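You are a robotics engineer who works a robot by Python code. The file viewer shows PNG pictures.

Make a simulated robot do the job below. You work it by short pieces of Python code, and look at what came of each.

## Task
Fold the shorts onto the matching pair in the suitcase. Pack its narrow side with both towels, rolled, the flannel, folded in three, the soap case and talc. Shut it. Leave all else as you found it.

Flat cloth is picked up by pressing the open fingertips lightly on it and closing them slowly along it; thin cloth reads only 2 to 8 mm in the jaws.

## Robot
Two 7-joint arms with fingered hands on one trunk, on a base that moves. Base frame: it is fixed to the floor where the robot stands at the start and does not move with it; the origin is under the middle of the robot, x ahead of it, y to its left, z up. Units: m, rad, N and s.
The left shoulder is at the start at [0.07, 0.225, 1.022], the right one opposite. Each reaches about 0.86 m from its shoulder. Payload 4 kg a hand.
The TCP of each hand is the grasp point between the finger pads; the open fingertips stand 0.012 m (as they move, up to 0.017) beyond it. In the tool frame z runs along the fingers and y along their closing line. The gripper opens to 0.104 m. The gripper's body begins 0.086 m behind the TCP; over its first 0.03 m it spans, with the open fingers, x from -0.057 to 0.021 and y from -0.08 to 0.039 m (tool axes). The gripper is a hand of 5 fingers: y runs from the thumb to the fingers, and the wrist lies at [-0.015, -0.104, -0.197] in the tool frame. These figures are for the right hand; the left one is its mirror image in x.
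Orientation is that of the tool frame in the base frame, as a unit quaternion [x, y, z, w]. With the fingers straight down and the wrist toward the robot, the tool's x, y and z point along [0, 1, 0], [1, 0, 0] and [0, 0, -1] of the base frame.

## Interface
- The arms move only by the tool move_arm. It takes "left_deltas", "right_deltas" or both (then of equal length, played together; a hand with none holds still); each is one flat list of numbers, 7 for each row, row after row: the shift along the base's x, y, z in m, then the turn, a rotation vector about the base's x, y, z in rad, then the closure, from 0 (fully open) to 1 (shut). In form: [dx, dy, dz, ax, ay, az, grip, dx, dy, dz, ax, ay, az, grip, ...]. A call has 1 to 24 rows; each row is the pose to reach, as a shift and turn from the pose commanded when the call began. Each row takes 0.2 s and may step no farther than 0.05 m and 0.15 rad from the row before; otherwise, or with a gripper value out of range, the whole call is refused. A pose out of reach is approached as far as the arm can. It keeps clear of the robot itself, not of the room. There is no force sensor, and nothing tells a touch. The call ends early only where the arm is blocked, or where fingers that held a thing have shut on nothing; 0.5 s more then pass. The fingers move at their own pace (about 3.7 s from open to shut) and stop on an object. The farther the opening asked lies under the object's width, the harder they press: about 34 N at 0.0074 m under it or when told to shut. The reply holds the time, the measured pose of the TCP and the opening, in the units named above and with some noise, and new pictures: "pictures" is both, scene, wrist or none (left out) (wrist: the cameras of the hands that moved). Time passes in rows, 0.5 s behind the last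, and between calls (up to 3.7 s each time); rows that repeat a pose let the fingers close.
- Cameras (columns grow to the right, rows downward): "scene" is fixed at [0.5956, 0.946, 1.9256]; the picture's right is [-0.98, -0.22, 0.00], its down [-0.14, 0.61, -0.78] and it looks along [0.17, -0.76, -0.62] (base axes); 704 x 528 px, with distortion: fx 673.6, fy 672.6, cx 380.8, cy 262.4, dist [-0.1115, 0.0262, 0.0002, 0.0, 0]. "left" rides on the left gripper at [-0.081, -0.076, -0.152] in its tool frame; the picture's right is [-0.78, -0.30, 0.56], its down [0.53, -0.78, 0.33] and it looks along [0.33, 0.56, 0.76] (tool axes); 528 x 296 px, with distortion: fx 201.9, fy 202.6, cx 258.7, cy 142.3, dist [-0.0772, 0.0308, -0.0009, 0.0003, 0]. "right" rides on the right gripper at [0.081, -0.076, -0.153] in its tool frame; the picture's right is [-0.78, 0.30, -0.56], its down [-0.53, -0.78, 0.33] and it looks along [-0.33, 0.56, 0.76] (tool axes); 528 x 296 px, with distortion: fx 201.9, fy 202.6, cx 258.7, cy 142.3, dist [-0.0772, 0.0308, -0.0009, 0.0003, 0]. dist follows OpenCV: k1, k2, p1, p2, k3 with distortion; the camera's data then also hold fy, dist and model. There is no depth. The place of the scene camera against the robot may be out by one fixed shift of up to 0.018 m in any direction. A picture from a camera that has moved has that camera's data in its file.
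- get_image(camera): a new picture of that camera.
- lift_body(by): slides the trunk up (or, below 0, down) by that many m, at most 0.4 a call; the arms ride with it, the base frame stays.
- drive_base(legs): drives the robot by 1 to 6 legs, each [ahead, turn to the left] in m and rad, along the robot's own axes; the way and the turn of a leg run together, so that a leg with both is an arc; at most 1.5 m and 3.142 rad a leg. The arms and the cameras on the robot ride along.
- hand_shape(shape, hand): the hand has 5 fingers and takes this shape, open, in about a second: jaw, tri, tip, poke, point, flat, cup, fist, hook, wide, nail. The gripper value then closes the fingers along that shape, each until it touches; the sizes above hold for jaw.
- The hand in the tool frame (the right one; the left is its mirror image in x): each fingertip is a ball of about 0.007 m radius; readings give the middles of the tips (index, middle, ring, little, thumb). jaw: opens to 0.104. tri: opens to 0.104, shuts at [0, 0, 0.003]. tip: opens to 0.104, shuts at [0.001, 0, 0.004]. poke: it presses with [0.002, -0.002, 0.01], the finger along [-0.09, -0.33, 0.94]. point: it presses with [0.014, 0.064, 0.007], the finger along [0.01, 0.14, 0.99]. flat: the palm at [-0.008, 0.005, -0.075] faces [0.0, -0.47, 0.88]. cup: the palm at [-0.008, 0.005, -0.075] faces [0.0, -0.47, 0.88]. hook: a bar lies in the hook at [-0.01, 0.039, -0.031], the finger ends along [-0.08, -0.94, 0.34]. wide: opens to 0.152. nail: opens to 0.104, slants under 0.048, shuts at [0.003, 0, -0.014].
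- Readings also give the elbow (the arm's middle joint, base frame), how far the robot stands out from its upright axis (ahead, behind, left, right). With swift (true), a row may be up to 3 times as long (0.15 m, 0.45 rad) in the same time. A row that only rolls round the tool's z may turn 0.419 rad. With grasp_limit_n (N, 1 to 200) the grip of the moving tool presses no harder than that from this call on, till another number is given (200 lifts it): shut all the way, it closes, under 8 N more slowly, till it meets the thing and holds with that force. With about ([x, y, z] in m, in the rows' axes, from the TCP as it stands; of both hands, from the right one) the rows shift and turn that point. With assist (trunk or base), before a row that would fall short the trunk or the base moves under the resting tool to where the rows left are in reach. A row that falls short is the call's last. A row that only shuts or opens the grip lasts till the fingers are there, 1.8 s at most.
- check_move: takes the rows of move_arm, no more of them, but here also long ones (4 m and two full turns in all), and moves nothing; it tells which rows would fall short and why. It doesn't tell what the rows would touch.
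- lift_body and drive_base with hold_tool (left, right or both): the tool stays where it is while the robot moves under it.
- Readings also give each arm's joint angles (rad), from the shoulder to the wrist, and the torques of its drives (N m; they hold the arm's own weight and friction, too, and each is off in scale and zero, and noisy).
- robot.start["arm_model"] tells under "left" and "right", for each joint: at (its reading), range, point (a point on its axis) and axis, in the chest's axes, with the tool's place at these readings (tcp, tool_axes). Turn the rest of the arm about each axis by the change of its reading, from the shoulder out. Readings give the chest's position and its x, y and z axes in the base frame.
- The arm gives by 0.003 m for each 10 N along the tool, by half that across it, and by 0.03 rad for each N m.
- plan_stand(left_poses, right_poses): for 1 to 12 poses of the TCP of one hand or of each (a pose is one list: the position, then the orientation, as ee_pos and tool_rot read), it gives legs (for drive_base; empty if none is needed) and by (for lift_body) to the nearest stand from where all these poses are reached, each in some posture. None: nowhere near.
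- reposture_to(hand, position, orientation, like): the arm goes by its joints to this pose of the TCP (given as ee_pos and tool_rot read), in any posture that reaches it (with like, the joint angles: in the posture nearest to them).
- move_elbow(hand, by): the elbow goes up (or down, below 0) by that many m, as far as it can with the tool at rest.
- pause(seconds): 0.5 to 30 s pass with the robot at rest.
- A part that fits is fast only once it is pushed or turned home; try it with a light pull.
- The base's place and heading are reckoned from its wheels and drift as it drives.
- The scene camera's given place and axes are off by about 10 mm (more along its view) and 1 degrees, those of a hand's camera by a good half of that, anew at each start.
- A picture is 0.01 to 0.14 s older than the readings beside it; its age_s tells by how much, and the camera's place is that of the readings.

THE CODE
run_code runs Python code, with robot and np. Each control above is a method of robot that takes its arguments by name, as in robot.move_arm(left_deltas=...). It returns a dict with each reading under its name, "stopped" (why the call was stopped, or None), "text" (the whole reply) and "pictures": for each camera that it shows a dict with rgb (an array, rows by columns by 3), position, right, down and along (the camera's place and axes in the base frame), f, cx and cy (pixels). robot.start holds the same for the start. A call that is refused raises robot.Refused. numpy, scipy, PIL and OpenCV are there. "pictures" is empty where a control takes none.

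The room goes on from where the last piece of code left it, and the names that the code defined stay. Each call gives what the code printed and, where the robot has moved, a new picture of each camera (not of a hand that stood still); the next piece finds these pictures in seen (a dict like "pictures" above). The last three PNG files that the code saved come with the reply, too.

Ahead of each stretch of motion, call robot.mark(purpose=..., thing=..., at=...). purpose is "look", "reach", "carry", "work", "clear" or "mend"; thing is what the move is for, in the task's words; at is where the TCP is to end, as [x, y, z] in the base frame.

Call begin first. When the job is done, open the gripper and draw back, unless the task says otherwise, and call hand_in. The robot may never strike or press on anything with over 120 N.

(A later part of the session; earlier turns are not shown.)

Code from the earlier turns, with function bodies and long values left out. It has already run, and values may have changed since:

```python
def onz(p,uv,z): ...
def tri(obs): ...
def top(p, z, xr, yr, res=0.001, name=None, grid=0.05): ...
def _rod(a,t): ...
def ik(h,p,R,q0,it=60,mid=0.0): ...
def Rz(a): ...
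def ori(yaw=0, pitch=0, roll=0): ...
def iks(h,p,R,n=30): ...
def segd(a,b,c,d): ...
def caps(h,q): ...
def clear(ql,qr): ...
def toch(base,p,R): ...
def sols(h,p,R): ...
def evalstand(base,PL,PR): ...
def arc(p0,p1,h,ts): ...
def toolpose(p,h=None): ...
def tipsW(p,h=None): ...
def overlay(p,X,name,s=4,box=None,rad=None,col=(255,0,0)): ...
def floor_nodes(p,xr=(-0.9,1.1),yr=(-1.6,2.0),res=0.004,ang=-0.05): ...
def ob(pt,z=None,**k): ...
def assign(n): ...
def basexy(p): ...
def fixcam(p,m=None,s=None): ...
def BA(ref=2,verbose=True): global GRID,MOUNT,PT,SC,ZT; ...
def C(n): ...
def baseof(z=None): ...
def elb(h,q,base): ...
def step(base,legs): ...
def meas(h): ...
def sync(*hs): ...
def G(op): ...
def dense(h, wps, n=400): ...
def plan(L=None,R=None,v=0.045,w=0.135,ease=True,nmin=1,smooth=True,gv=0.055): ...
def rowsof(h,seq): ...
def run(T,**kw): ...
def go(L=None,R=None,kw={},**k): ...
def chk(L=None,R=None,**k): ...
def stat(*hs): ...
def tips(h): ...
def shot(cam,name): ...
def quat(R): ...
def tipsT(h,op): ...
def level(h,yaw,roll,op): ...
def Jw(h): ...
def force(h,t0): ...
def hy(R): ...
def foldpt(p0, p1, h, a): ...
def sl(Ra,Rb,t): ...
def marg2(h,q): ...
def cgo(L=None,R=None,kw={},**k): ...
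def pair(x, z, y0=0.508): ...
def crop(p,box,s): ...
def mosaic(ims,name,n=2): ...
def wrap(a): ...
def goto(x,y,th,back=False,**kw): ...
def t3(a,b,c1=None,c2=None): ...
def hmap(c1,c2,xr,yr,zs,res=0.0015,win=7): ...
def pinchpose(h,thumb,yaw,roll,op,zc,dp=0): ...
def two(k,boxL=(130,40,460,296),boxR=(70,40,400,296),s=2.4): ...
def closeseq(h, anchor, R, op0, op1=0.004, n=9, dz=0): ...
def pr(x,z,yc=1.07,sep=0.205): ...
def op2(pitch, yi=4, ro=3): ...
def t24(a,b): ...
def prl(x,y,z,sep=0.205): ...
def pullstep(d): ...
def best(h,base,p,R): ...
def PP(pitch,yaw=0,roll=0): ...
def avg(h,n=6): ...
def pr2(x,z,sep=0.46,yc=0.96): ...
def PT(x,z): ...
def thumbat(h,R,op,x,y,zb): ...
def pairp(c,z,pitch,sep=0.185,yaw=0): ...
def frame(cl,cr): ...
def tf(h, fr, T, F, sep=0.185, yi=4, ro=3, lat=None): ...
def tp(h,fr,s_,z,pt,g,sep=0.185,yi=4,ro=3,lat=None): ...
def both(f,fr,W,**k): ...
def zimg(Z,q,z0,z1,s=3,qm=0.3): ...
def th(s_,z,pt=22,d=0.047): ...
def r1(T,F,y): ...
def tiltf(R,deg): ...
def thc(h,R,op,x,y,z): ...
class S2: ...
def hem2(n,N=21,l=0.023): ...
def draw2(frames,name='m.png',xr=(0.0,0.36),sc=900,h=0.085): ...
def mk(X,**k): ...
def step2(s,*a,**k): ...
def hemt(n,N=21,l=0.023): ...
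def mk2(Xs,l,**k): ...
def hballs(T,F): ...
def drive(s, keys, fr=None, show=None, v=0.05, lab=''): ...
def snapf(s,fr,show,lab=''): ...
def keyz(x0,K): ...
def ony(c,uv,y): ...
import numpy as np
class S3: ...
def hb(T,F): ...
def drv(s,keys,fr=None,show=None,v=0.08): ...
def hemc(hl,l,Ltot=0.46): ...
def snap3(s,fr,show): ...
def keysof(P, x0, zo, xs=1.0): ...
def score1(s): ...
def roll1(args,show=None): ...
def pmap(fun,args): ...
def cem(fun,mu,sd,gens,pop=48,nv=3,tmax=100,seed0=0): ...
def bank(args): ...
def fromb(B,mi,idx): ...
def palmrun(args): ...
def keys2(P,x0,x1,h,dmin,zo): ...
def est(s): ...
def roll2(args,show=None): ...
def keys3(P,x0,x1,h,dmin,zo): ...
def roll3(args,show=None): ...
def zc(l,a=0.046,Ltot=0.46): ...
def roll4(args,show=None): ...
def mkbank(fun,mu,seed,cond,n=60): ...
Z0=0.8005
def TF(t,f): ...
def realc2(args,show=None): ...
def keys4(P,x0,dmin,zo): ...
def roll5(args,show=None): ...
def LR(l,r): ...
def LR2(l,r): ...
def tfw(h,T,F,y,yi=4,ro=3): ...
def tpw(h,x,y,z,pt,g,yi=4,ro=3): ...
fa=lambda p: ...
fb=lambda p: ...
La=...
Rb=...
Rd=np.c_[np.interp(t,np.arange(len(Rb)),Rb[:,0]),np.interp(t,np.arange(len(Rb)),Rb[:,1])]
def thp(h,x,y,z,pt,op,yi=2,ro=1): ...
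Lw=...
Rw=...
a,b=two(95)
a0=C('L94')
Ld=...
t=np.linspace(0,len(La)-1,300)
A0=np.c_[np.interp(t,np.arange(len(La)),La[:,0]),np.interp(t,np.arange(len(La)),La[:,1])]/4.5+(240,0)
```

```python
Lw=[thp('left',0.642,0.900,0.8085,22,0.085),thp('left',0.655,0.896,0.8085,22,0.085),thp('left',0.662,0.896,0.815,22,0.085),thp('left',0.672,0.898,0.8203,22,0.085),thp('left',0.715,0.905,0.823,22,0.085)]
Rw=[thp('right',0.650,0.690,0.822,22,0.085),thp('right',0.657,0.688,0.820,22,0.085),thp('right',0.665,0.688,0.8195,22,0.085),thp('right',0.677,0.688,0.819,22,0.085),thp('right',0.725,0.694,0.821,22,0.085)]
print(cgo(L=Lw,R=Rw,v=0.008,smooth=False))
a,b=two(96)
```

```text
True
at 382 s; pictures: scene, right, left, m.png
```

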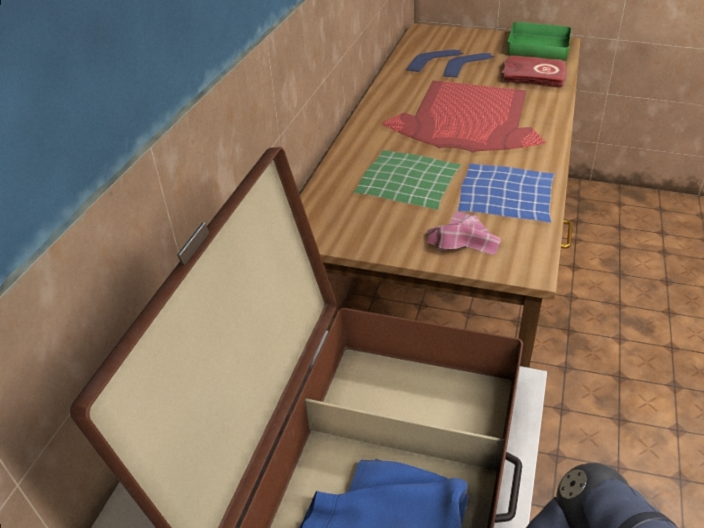

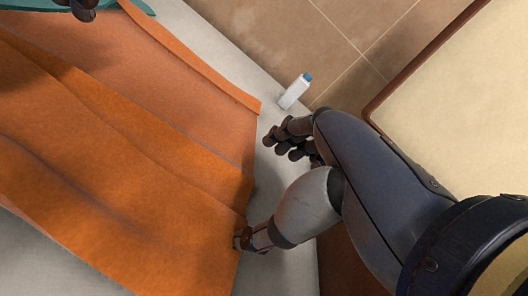

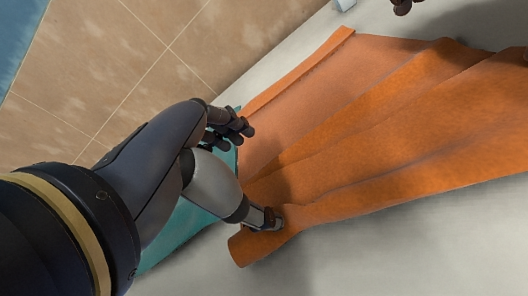

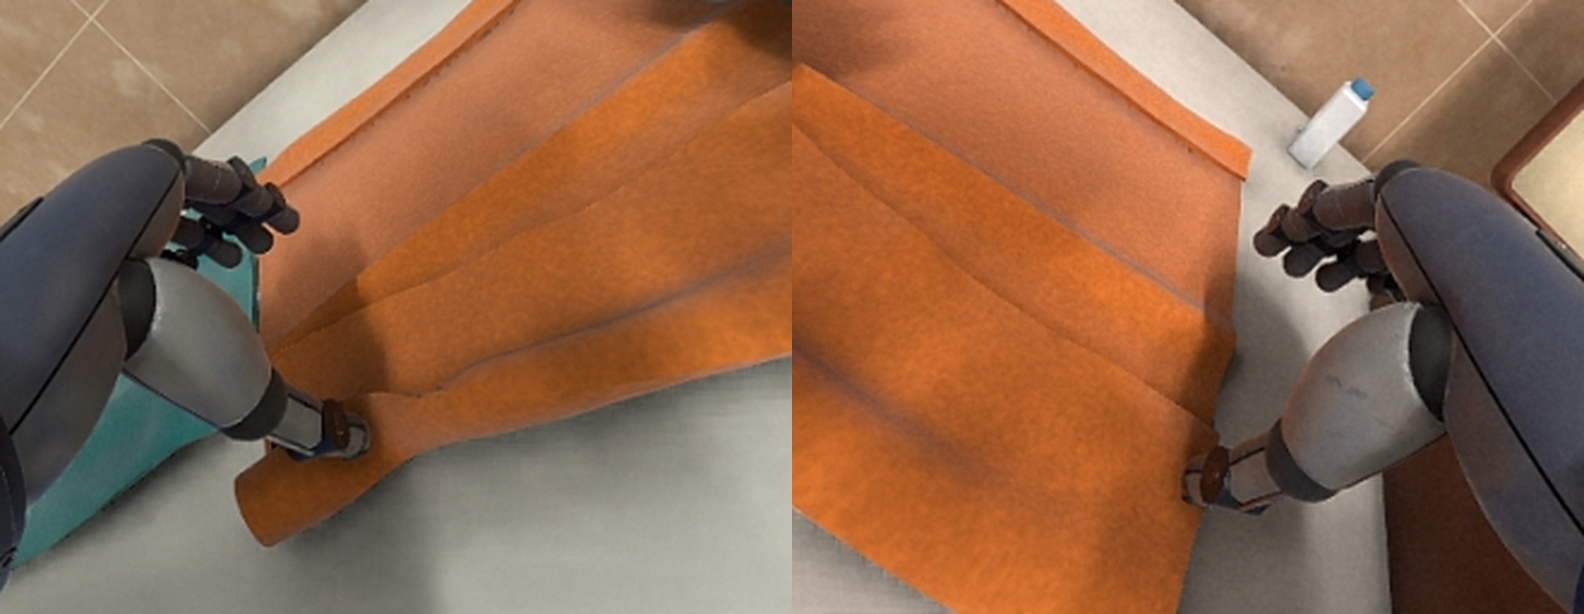

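```python
ta=top(a,0.812,(0.6,1.05),(0.62,1.02),0.0006);tb=top(b,0.812,(0.6,1.05),(0.62,1.02),0.0006)
mosaic([ta,tb],'m2.png');stat();print(tips('left')[4],tips('right')[4])
```

```text
left pos [0.7591 0.9034 0.8455] err [-0.7  0.1  0.8] rot [0.003 0.005 0.003] open 0.0861 q [0.897, 0.197, -1.81, 1.592, -0.18, -1.459, 1.848] tq [14.55, -2.5, 5.82, 3.2, -0.88, -0.24, 0.19] elb [0.596, 1.218, 1.09]
right pos [0.7694 0.696  0.8429] err [-0.4  0.3  0.2] rot [-0.001  0.001 -0.004] open 0.0867 q [0.747, 0.972, -1.571, 1.799, -0.422, -0.782, 1.803] tq [9.02, 6.3, 4.24, 5.09, -1.01, -0.6, -0.02] elb [0.432, 0.47, 1.15]
t 381.7 chest [0.2564, 0.9687, 1.2982]
[0.7133 0.9053 0.8232] [0.7237 0.6949 0.8203]
at 382 s; pictures: m2.png
```

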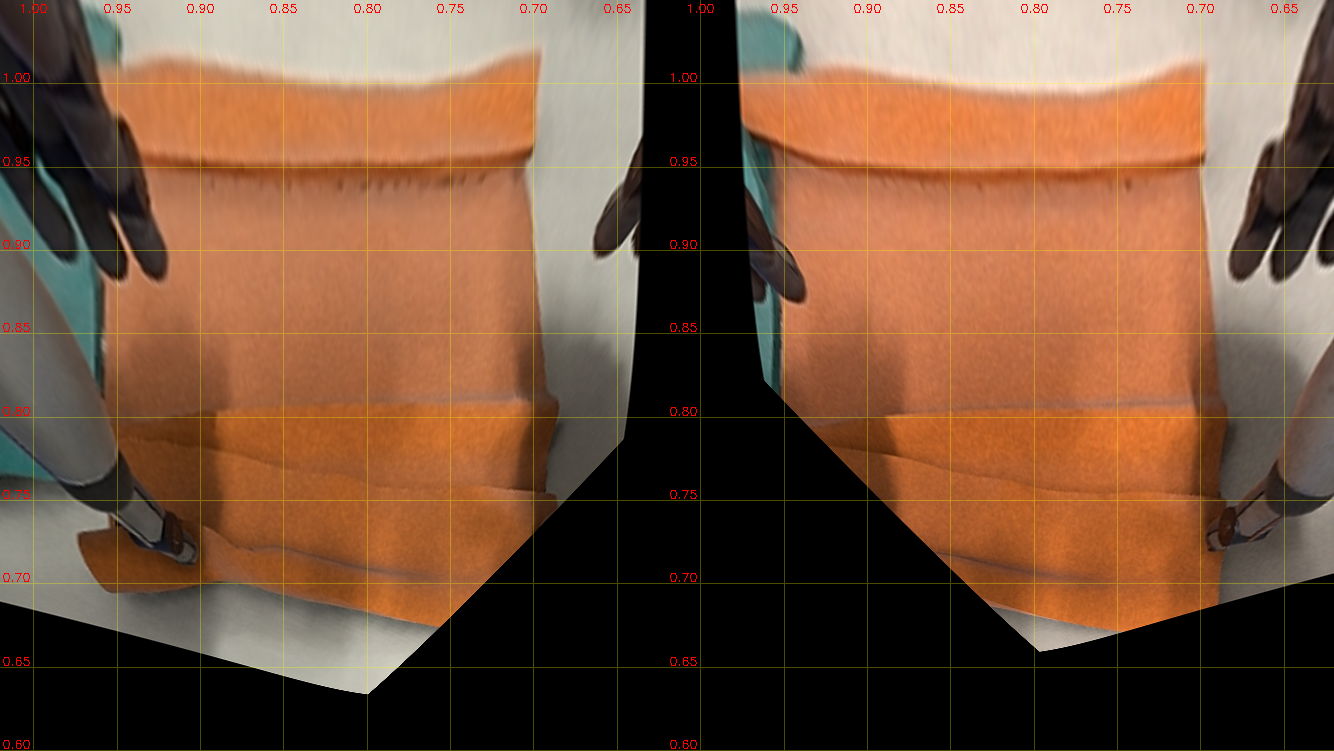

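```python
robot.mark(purpose='reach',thing='orange towel',at=[0.665,0.925,0.865])
Lw=[thp('left',0.708,0.905,0.8185,20,0.08),thp('left',0.676,0.905,0.8165,18,0.07),thp('left',0.668,0.908,0.836,16,0.06),thp('left',0.640,0.922,0.856,12,0.046)]
Rw=[thp('right',0.72,0.695,0.830,20,0.08),thp('right',0.69,0.700,0.842,18,0.07),thp('right',0.675,0.705,0.850,16,0.06),thp('right',0.642,0.712,0.856,12,0.046)]
print(cgo(L=Lw,R=Rw,v=0.02,smooth=False))
a,b=two(97)
ta=top(a,0.81,(0.6,1.05),(0.62,1.02),0.0006);tb=top(b,0.81,(0.6,1.05),(0.62,1.02),0.0006)
mosaic([ta,tb],'m2.png')
```

```text
True
at 384 s; pictures: scene, right, left, m.png, m2.png
```

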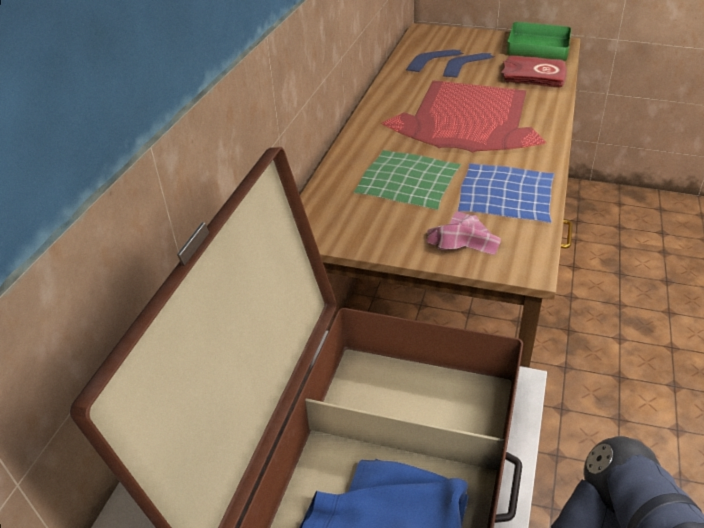

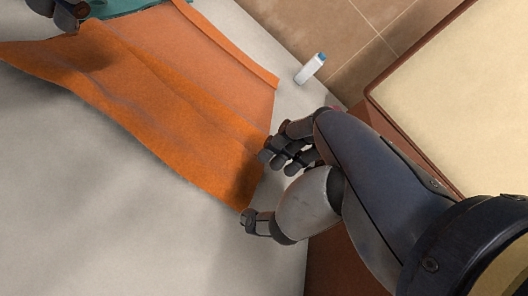

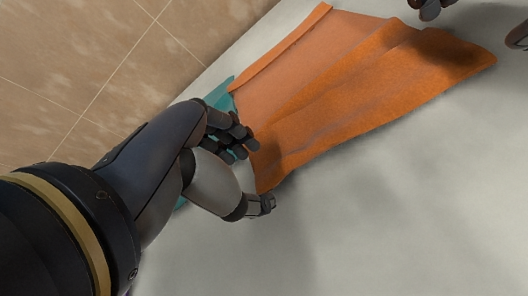

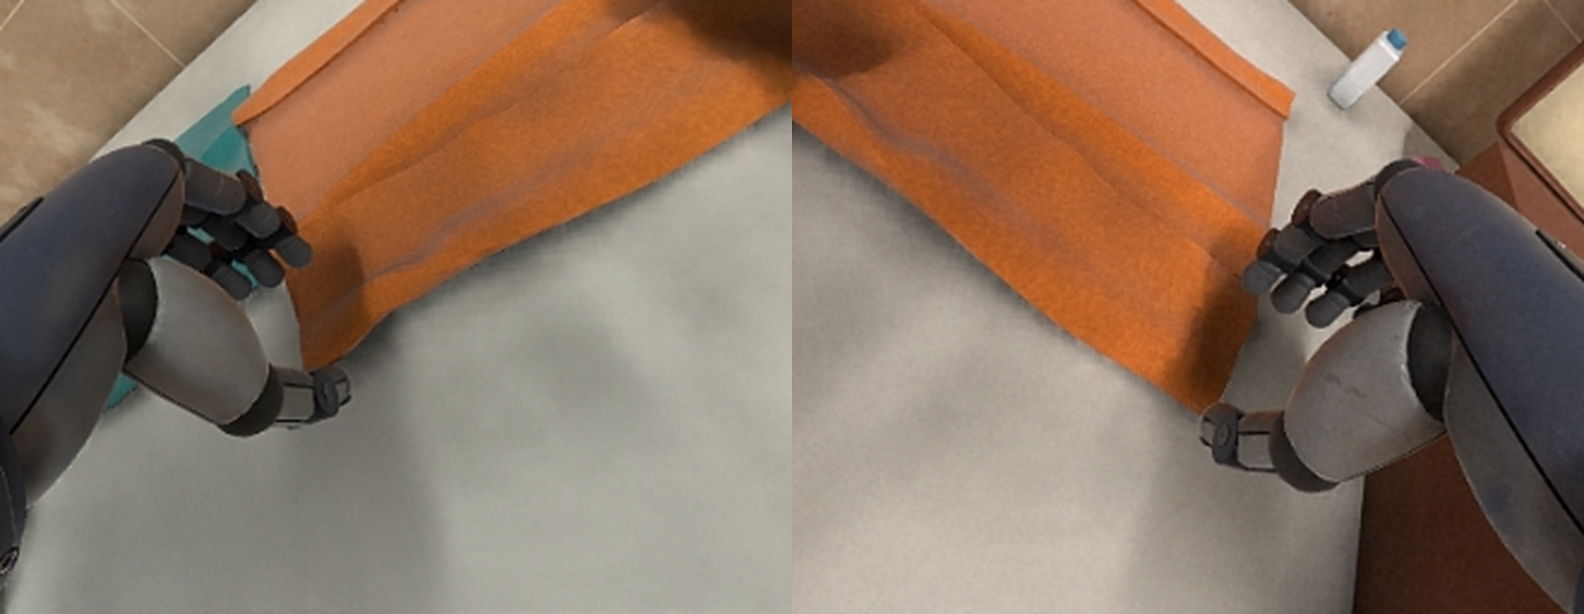

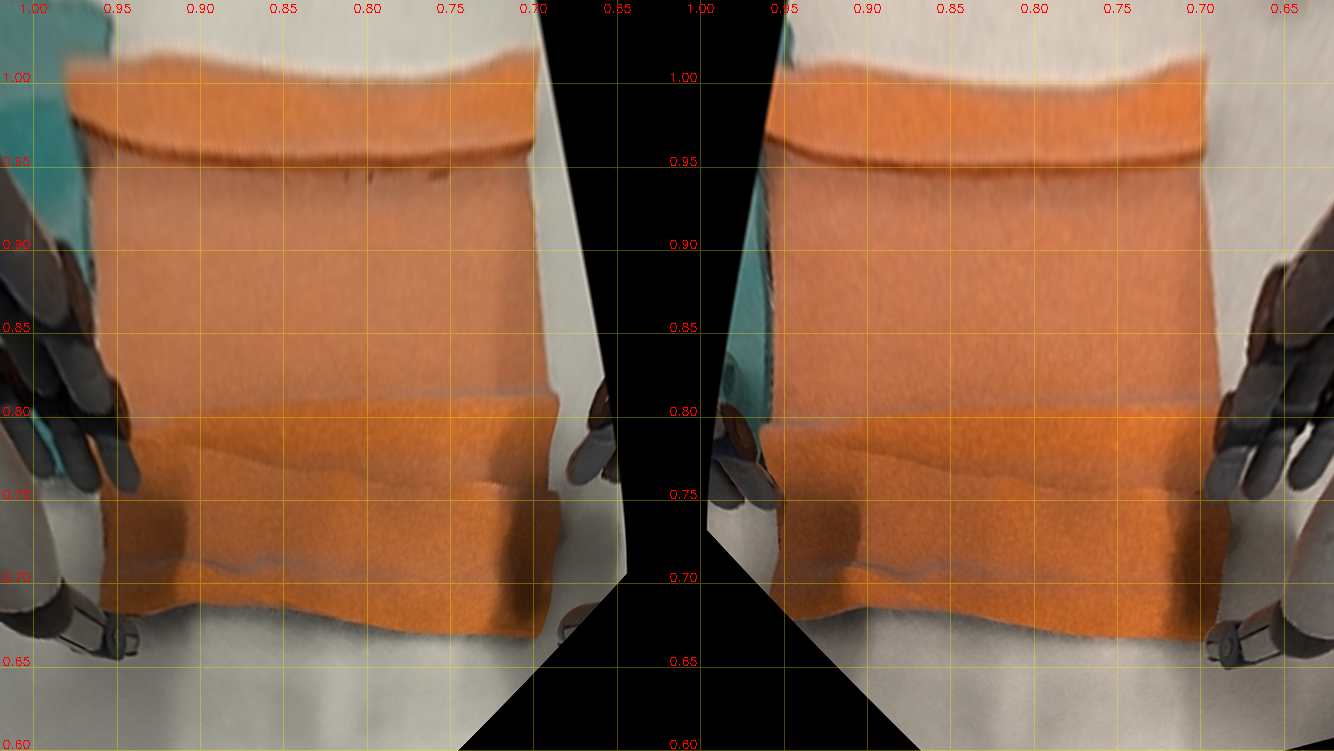

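```python
fr=frame(np.array([0.682,0.925]),np.array([0.667,0.717]));print(fr);K=dict(sep=0.21,yi=4,ro=3)
robot.mark(purpose='work',thing='orange towel',at=[0.708,0.925,0.815])
print(cgo(**both(tf,fr,[TF((-0.019,0.025),(0.043,0.034)),TF((-0.017,0.0060),(0.043,0.0135))],**K),v=0.025))
stat();print(tips('left').round(4),tips('right').round(4))
```

```text
(array([0.6745, 0.821 ]), np.float64(-4.1247666061423836))
True
left pos [0.6934 0.9229 0.817 ] err [-0.9  0.   3.4] rot [ 0.    -0.001 -0.005] open 0.0458 q [0.88, 0.326, -1.813, 1.759, -0.009, -1.332, 1.768] tq [10.51, -1.92, 4.41, 2.71, -0.16, 0.01, 0.16] elb [0.589, 1.26, 1.091]
right pos [0.6788 0.7184 0.8166] err [-0.7  1.1  3. ] rot [ 0.003 -0.002 -0.001] open 0.0461 q [0.756, 1.018, -1.679, 1.974, -0.168, -0.887, 1.707] tq [6.76, 6.05, 2.31, 4.16, -0.2, -0.27, -0.16] elb [0.422, 0.462, 1.158]
t 385.1 chest [0.2545, 0.9694, 1.2975]
[[0.7218 0.9125 0.8178]
 [0.7267 0.9292 0.8174]
 [0.7285 0.947  0.8197]
 [0.7297 0.9603 0.8321]
 [0.6653 0.9272 0.8091]] [[0.7091 0.7249 0.8175]
 [0.7087 0.7077 0.8172]
 [0.7085 0.6908 0.8197]
 [0.7092 0.6746 0.8316]
 [0.6483 0.719  0.8088]]
at 385 s; pictures: scene, right, left
```

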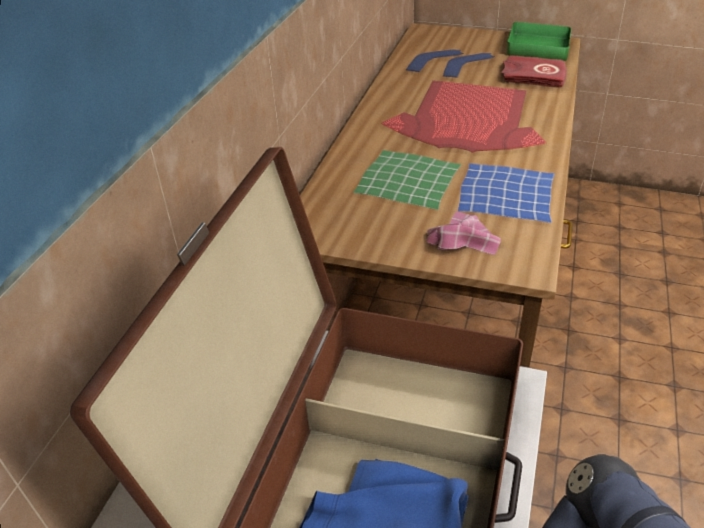

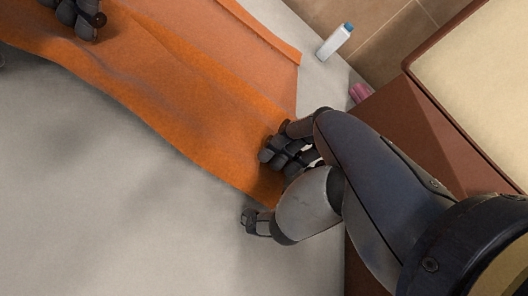

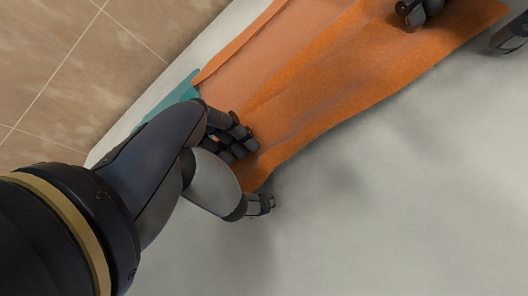

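```python
W=both(tf,fr,[TF((0.010,0.0058),(0.043,0.0135))],**K)
for k in W: W[k].append((W[k][0][0],W[k][0][1],1.0))
print(cgo(**W,gv=0.04,kw=dict(grasp_limit_n=10)))
stat();a,b=two(98)
```

```text
True
left pos [0.7065 0.9225 0.8155] err [-1.  -0.3  2.1] rot [-0.001  0.003 -0.004] open 0.0104 q [0.852, 0.318, -1.838, 1.728, -0.164, -1.346, 1.82] tq [11.79, -1.8, 4.43, 3.33, -0.13, -0.16, 0.08] elb [0.583, 1.258, 1.083]
right pos [0.692  0.7161 0.8146] err [-0.6  0.6  1.2] rot [ 0.002 -0.001  0.003] open 0.0115 q [0.681, 1.004, -1.642, 1.936, -0.38, -0.895, 1.812] tq [6.84, 8.15, 2.72, 4.29, -0.3, -0.46, -0.11] elb [0.415, 0.465, 1.145]
t 388.5 chest [0.2559, 0.9689, 1.2973]
at 389 s; pictures: scene, right, left, m.png
```

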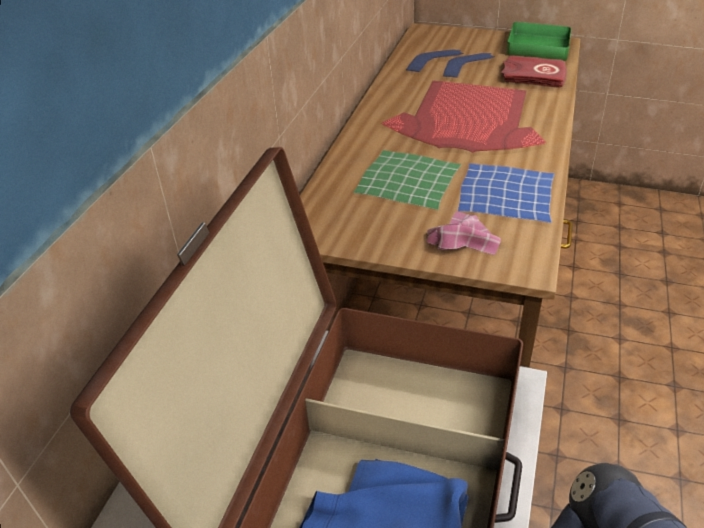

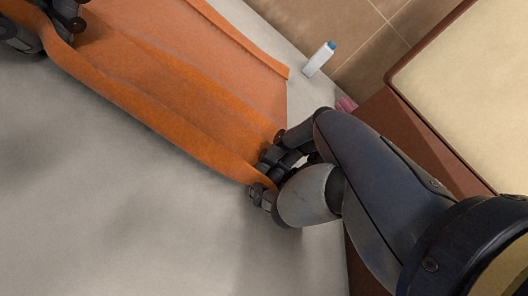

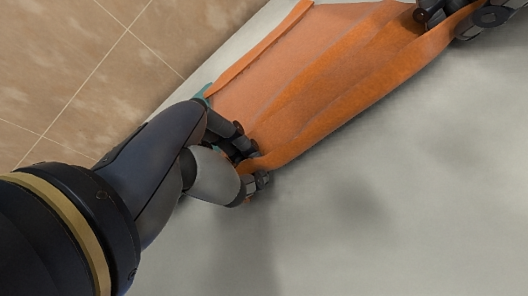

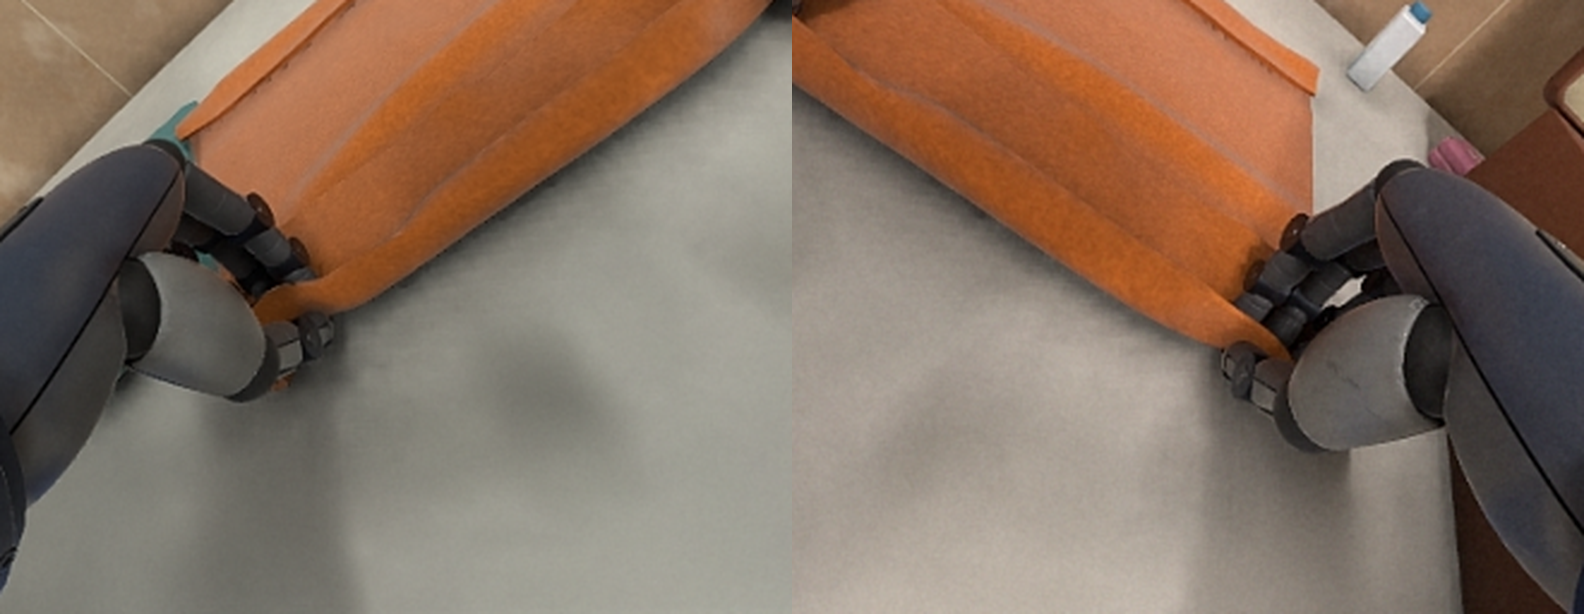

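```python
fr2=(np.array([0.668,0.821]),-1.0);K2=dict(sep=0.212,yi=4,ro=3)
robot.mark(purpose='work',thing='orange towel',at=[0.763,0.925,0.828])
W=both(tp,fr,[(0.012,Z0+0.018,8,1)],**K)
W2=both(tp,fr2,[(0.033,Z0+0.034,-10,1),(0.051,Z0+0.048,-25,1),(0.073,Z0+0.044,-34,1),(0.093,Z0+0.030,-35,1)],**K2)
for k in W: W[k]+=W2[k]
print(cgo(**W,v=0.02,w=0.1))
stat();a,b=two(99)
```

```text
True
left pos [0.7619 0.9248 0.8316] err [-0.9 -0.6  1.1] rot [-0.002  0.004 -0.004] open 0.0078 q [1.04, 0.171, -1.494, 1.114, 1.122, -1.243, 0.991] tq [18.75, -1.61, 5.66, 2.52, 0.01, 0.08, 0.18] elb [0.627, 1.207, 1.133]
right pos [0.7586 0.7142 0.831 ] err [-0.5  0.8  0.5] rot [ 0.003 -0.002 -0.001] open 0.0094 q [1.185, 0.66, -1.733, 1.272, 1.433, -1.026, 0.585] tq [14.43, 3.74, 3.74, 1.39, -0.39, -0.03, -0.04] elb [0.55, 0.537, 1.193]
t 391.3 chest [0.2561, 0.9688, 1.2986]
at 391 s; pictures: scene, right, left, m.png
```

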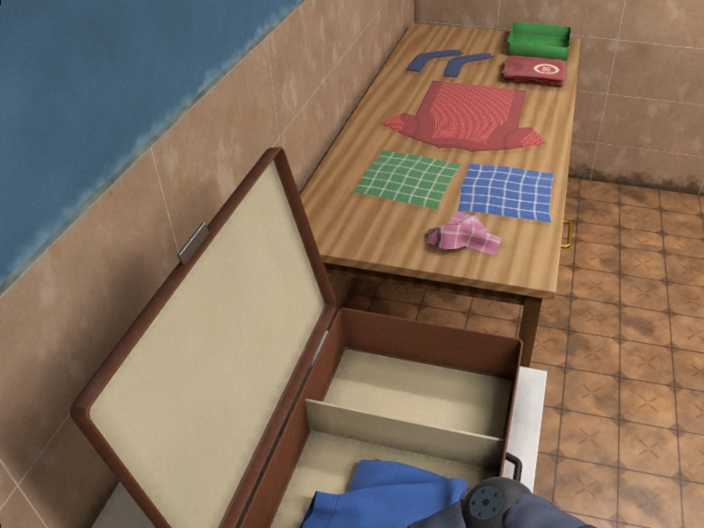

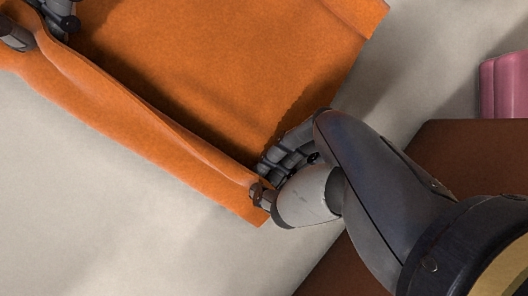

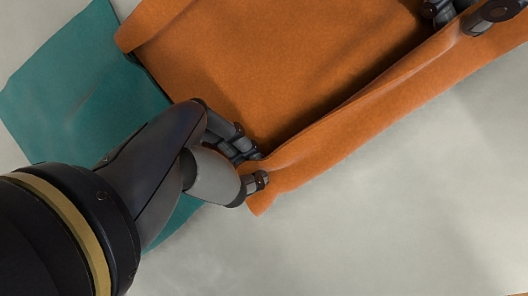

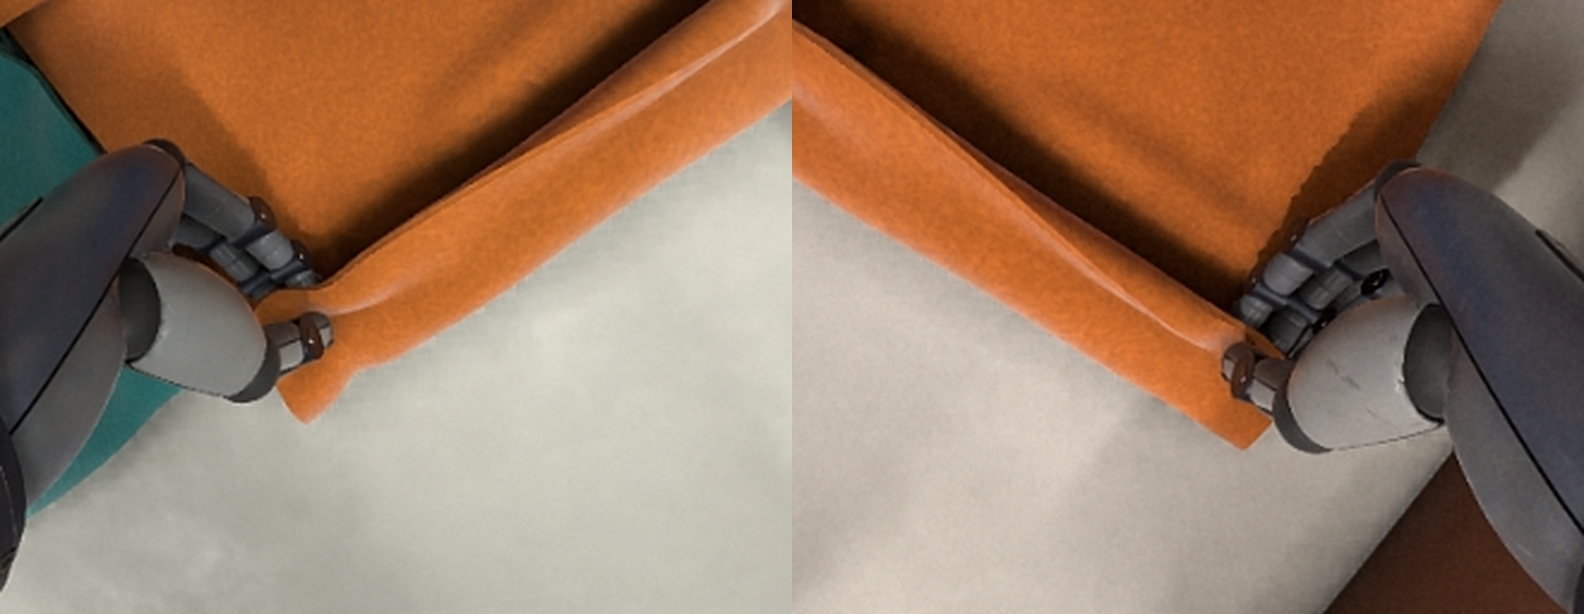

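```python
mosaic([crop(C(n),(130,40,460,296) if n[0]=='L' else (70,40,400,296),2.0) for n in('L80','R80','L81','R81')],'z3.png')
ta=top(a,0.815,(0.65,0.9),(0.65,1.0),0.0005);tb=top(b,0.815,(0.65,0.9),(0.65,1.0),0.0005)
mosaic([ta,tb],'m2.png')
```

```text
at 391 s; pictures: z3.png, m2.png
```

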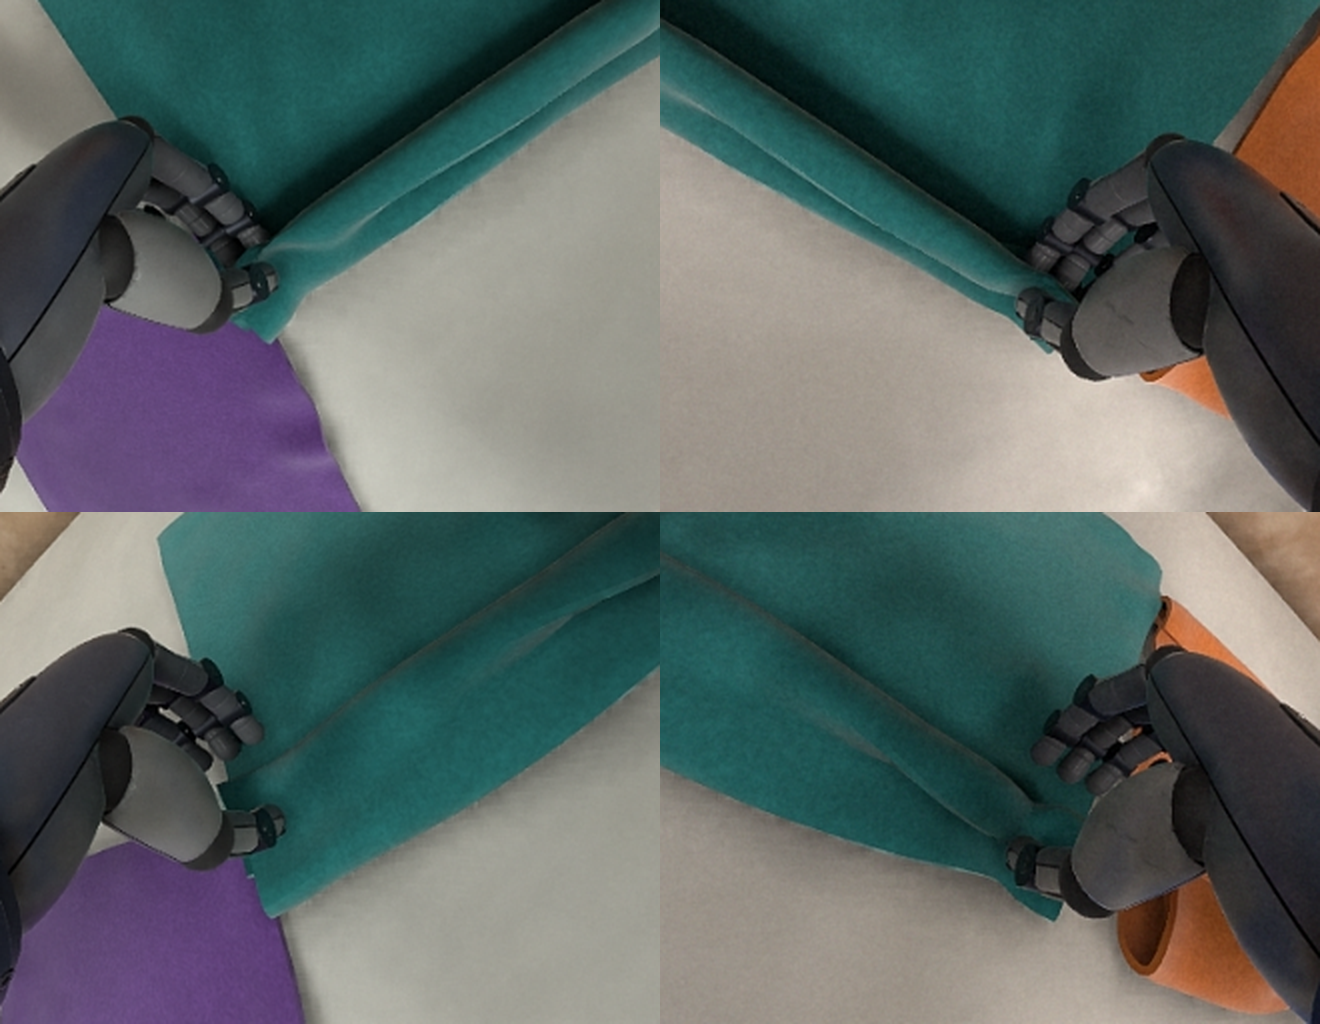

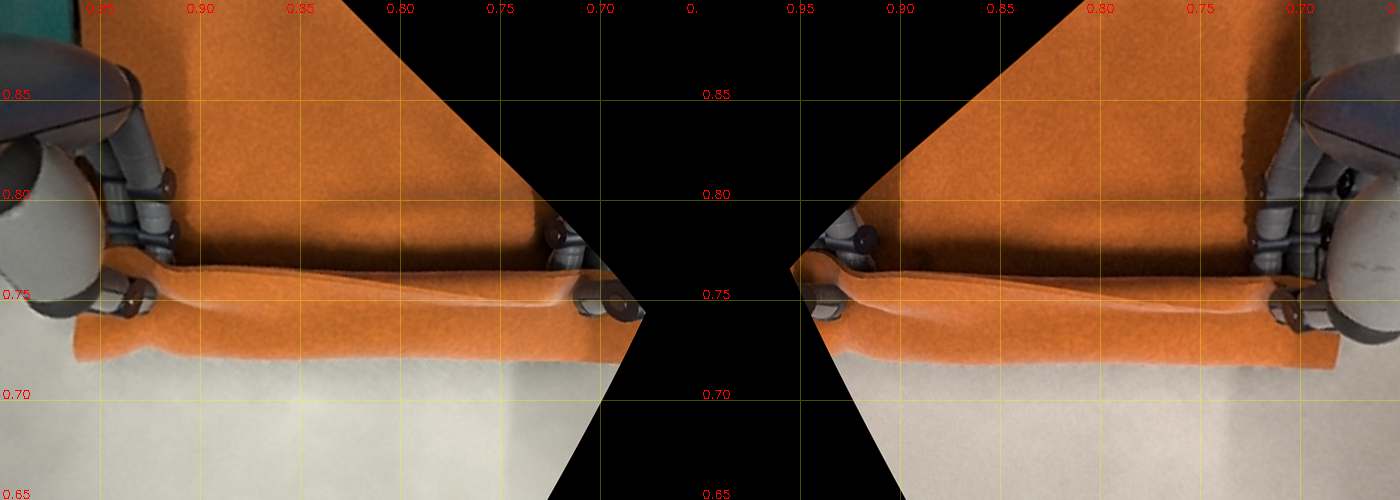

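```python
print(cgo(**both(tf,fr2,[TF((0.091,0.032),(0.125,0.022)),TF((0.099,0.0255),(0.146,0.024))],**K2),v=0.02,w=0.1))
a,b=two(100)
```

```text
True
at 393 s; pictures: scene, right, left, m.png
```

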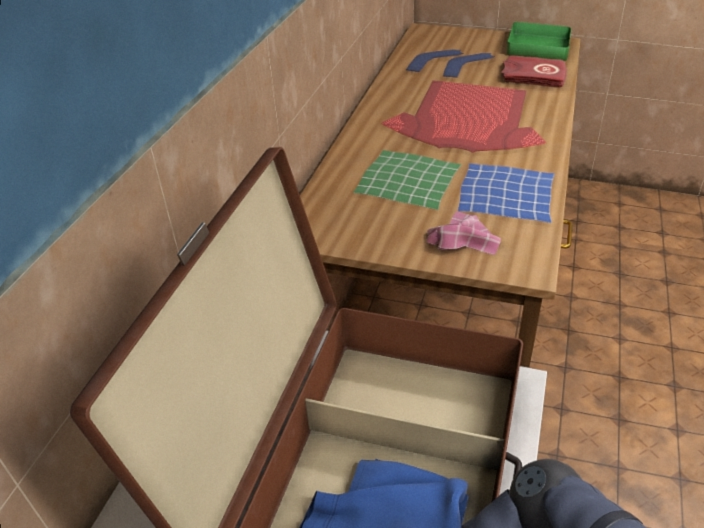

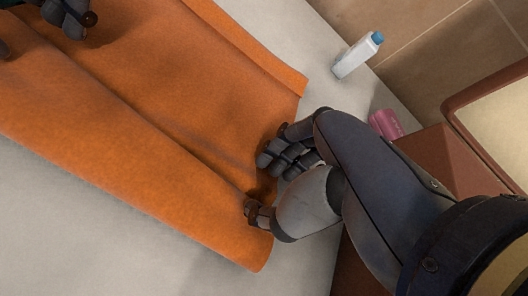

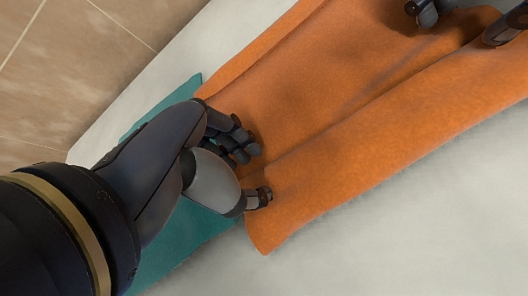

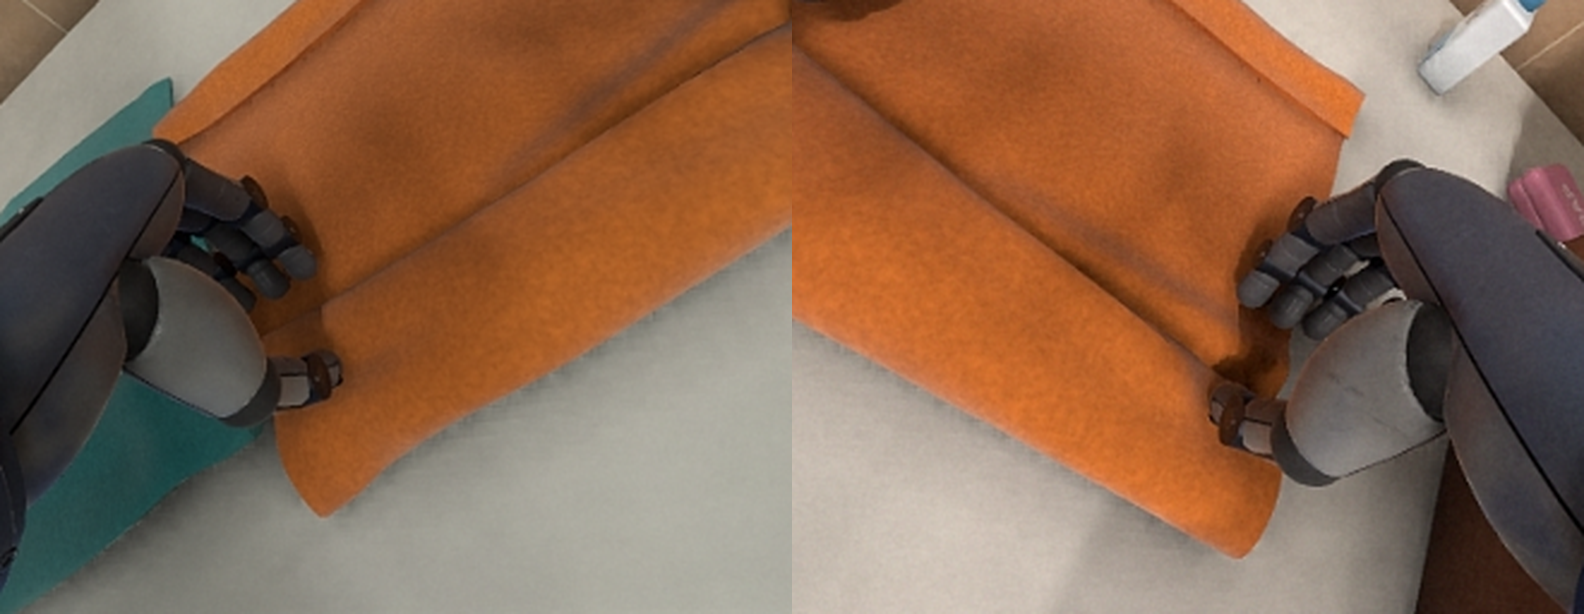

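```python
ta=top(a,0.815,(0.65,1.05),(0.65,1.0),0.0005);tb=top(b,0.815,(0.65,1.05),(0.65,1.0),0.0005)
mosaic([ta,tb],'m2.png');stat();print(tips('left')[4],tips('right')[4])
```

```text
left pos [0.7913 0.9232 0.8293] err [-1.  -0.1  0.7] rot [-0.    -0.002 -0.006] open 0.0312 q [1.004, 0.283, -1.674, 1.485, 0.36, -1.131, 1.548] tq [16.93, -2.23, 6.62, 2.67, -0.52, 0.09, 0.16] elb [0.616, 1.244, 1.122]
right pos [0.788  0.7146 0.8291] err [-0.6  0.2  0.5] rot [-0.002 -0.     0.   ] open 0.0334 q [1.035, 0.853, -1.693, 1.642, 0.468, -0.7, 1.257] tq [12.4, 3.32, 4.3, 3.07, -0.41, 0.25, -0.07] elb [0.494, 0.492, 1.176]
t 393.4 chest [0.2565, 0.9688, 1.297]
[0.7673 0.9254 0.826 ] [0.7641 0.7134 0.8256]
at 393 s; pictures: m2.png
```

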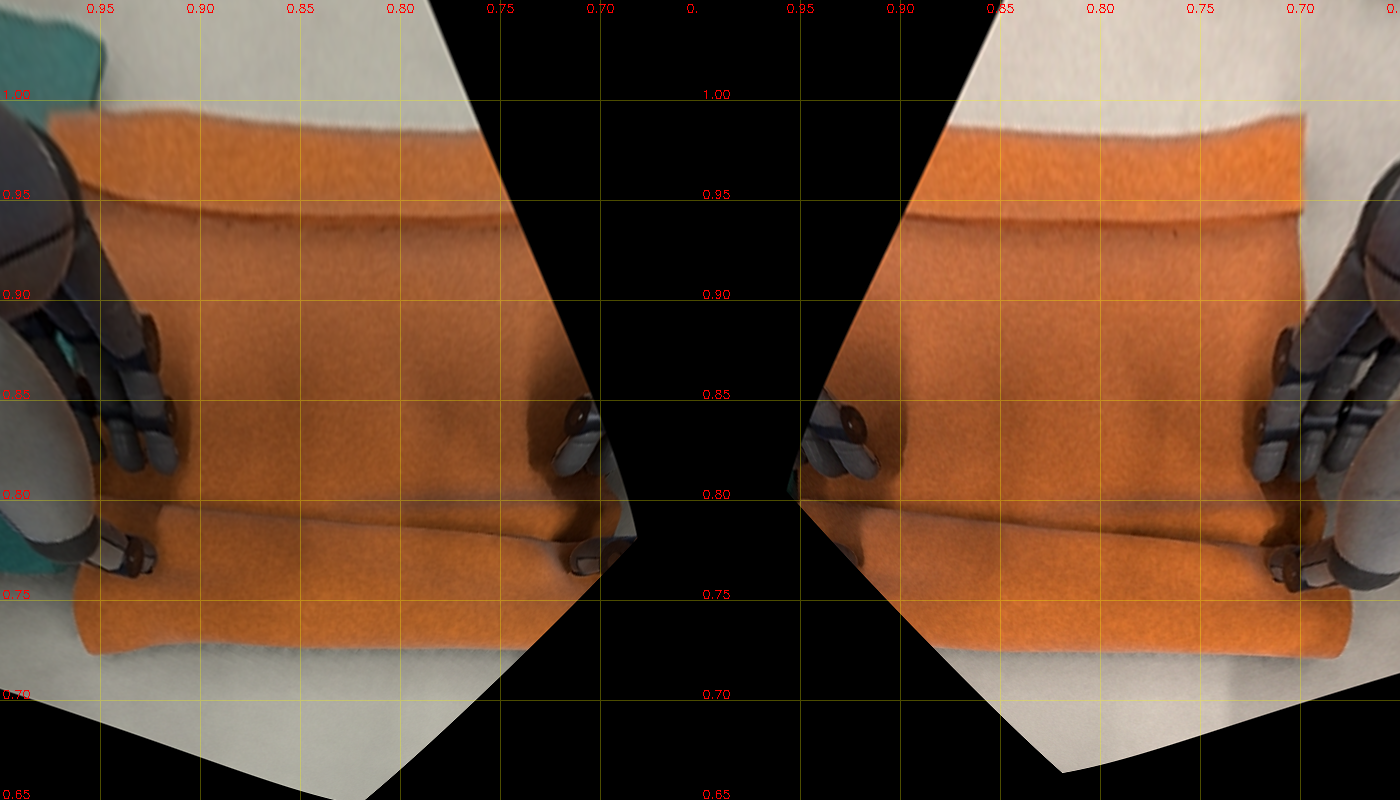

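```python
robot.mark(purpose='reach',thing='both towels',at=[0.80,1.11,0.875])
Lw=[thp('left',0.767,0.925,0.828,-2,0.033,4,3),thp('left',0.765,0.93,0.862,0,0.045,4,3),thp('left',0.745,1.02,0.875,0,0.075,2,3),thp('left',0.742,1.105,0.872,0,0.092,0,3)]
Rw=[thp('right',0.777,0.713,0.8235,-2,0.033,4,3),thp('right',0.775,0.715,0.862,0,0.045,4,3),thp('right',0.73,0.77,0.875,0,0.07,2,3),thp('right',0.708,0.825,0.872,0,0.088,0,3)]
print(cgo(L=Lw,R=Rw,v=0.04))
a,b=two(101,(100,0,528,296),(0,0,428,296),2.0)
ta=top(a,0.81,(0.6,1.15),(0.62,1.35),0.001);tb=top(b,0.81,(0.6,1.15),(0.62,1.35),0.001)
mosaic([ta,tb],'m2.png')
```

```text
True
at 396 s; pictures: scene, right, left, m.png, m2.png
```

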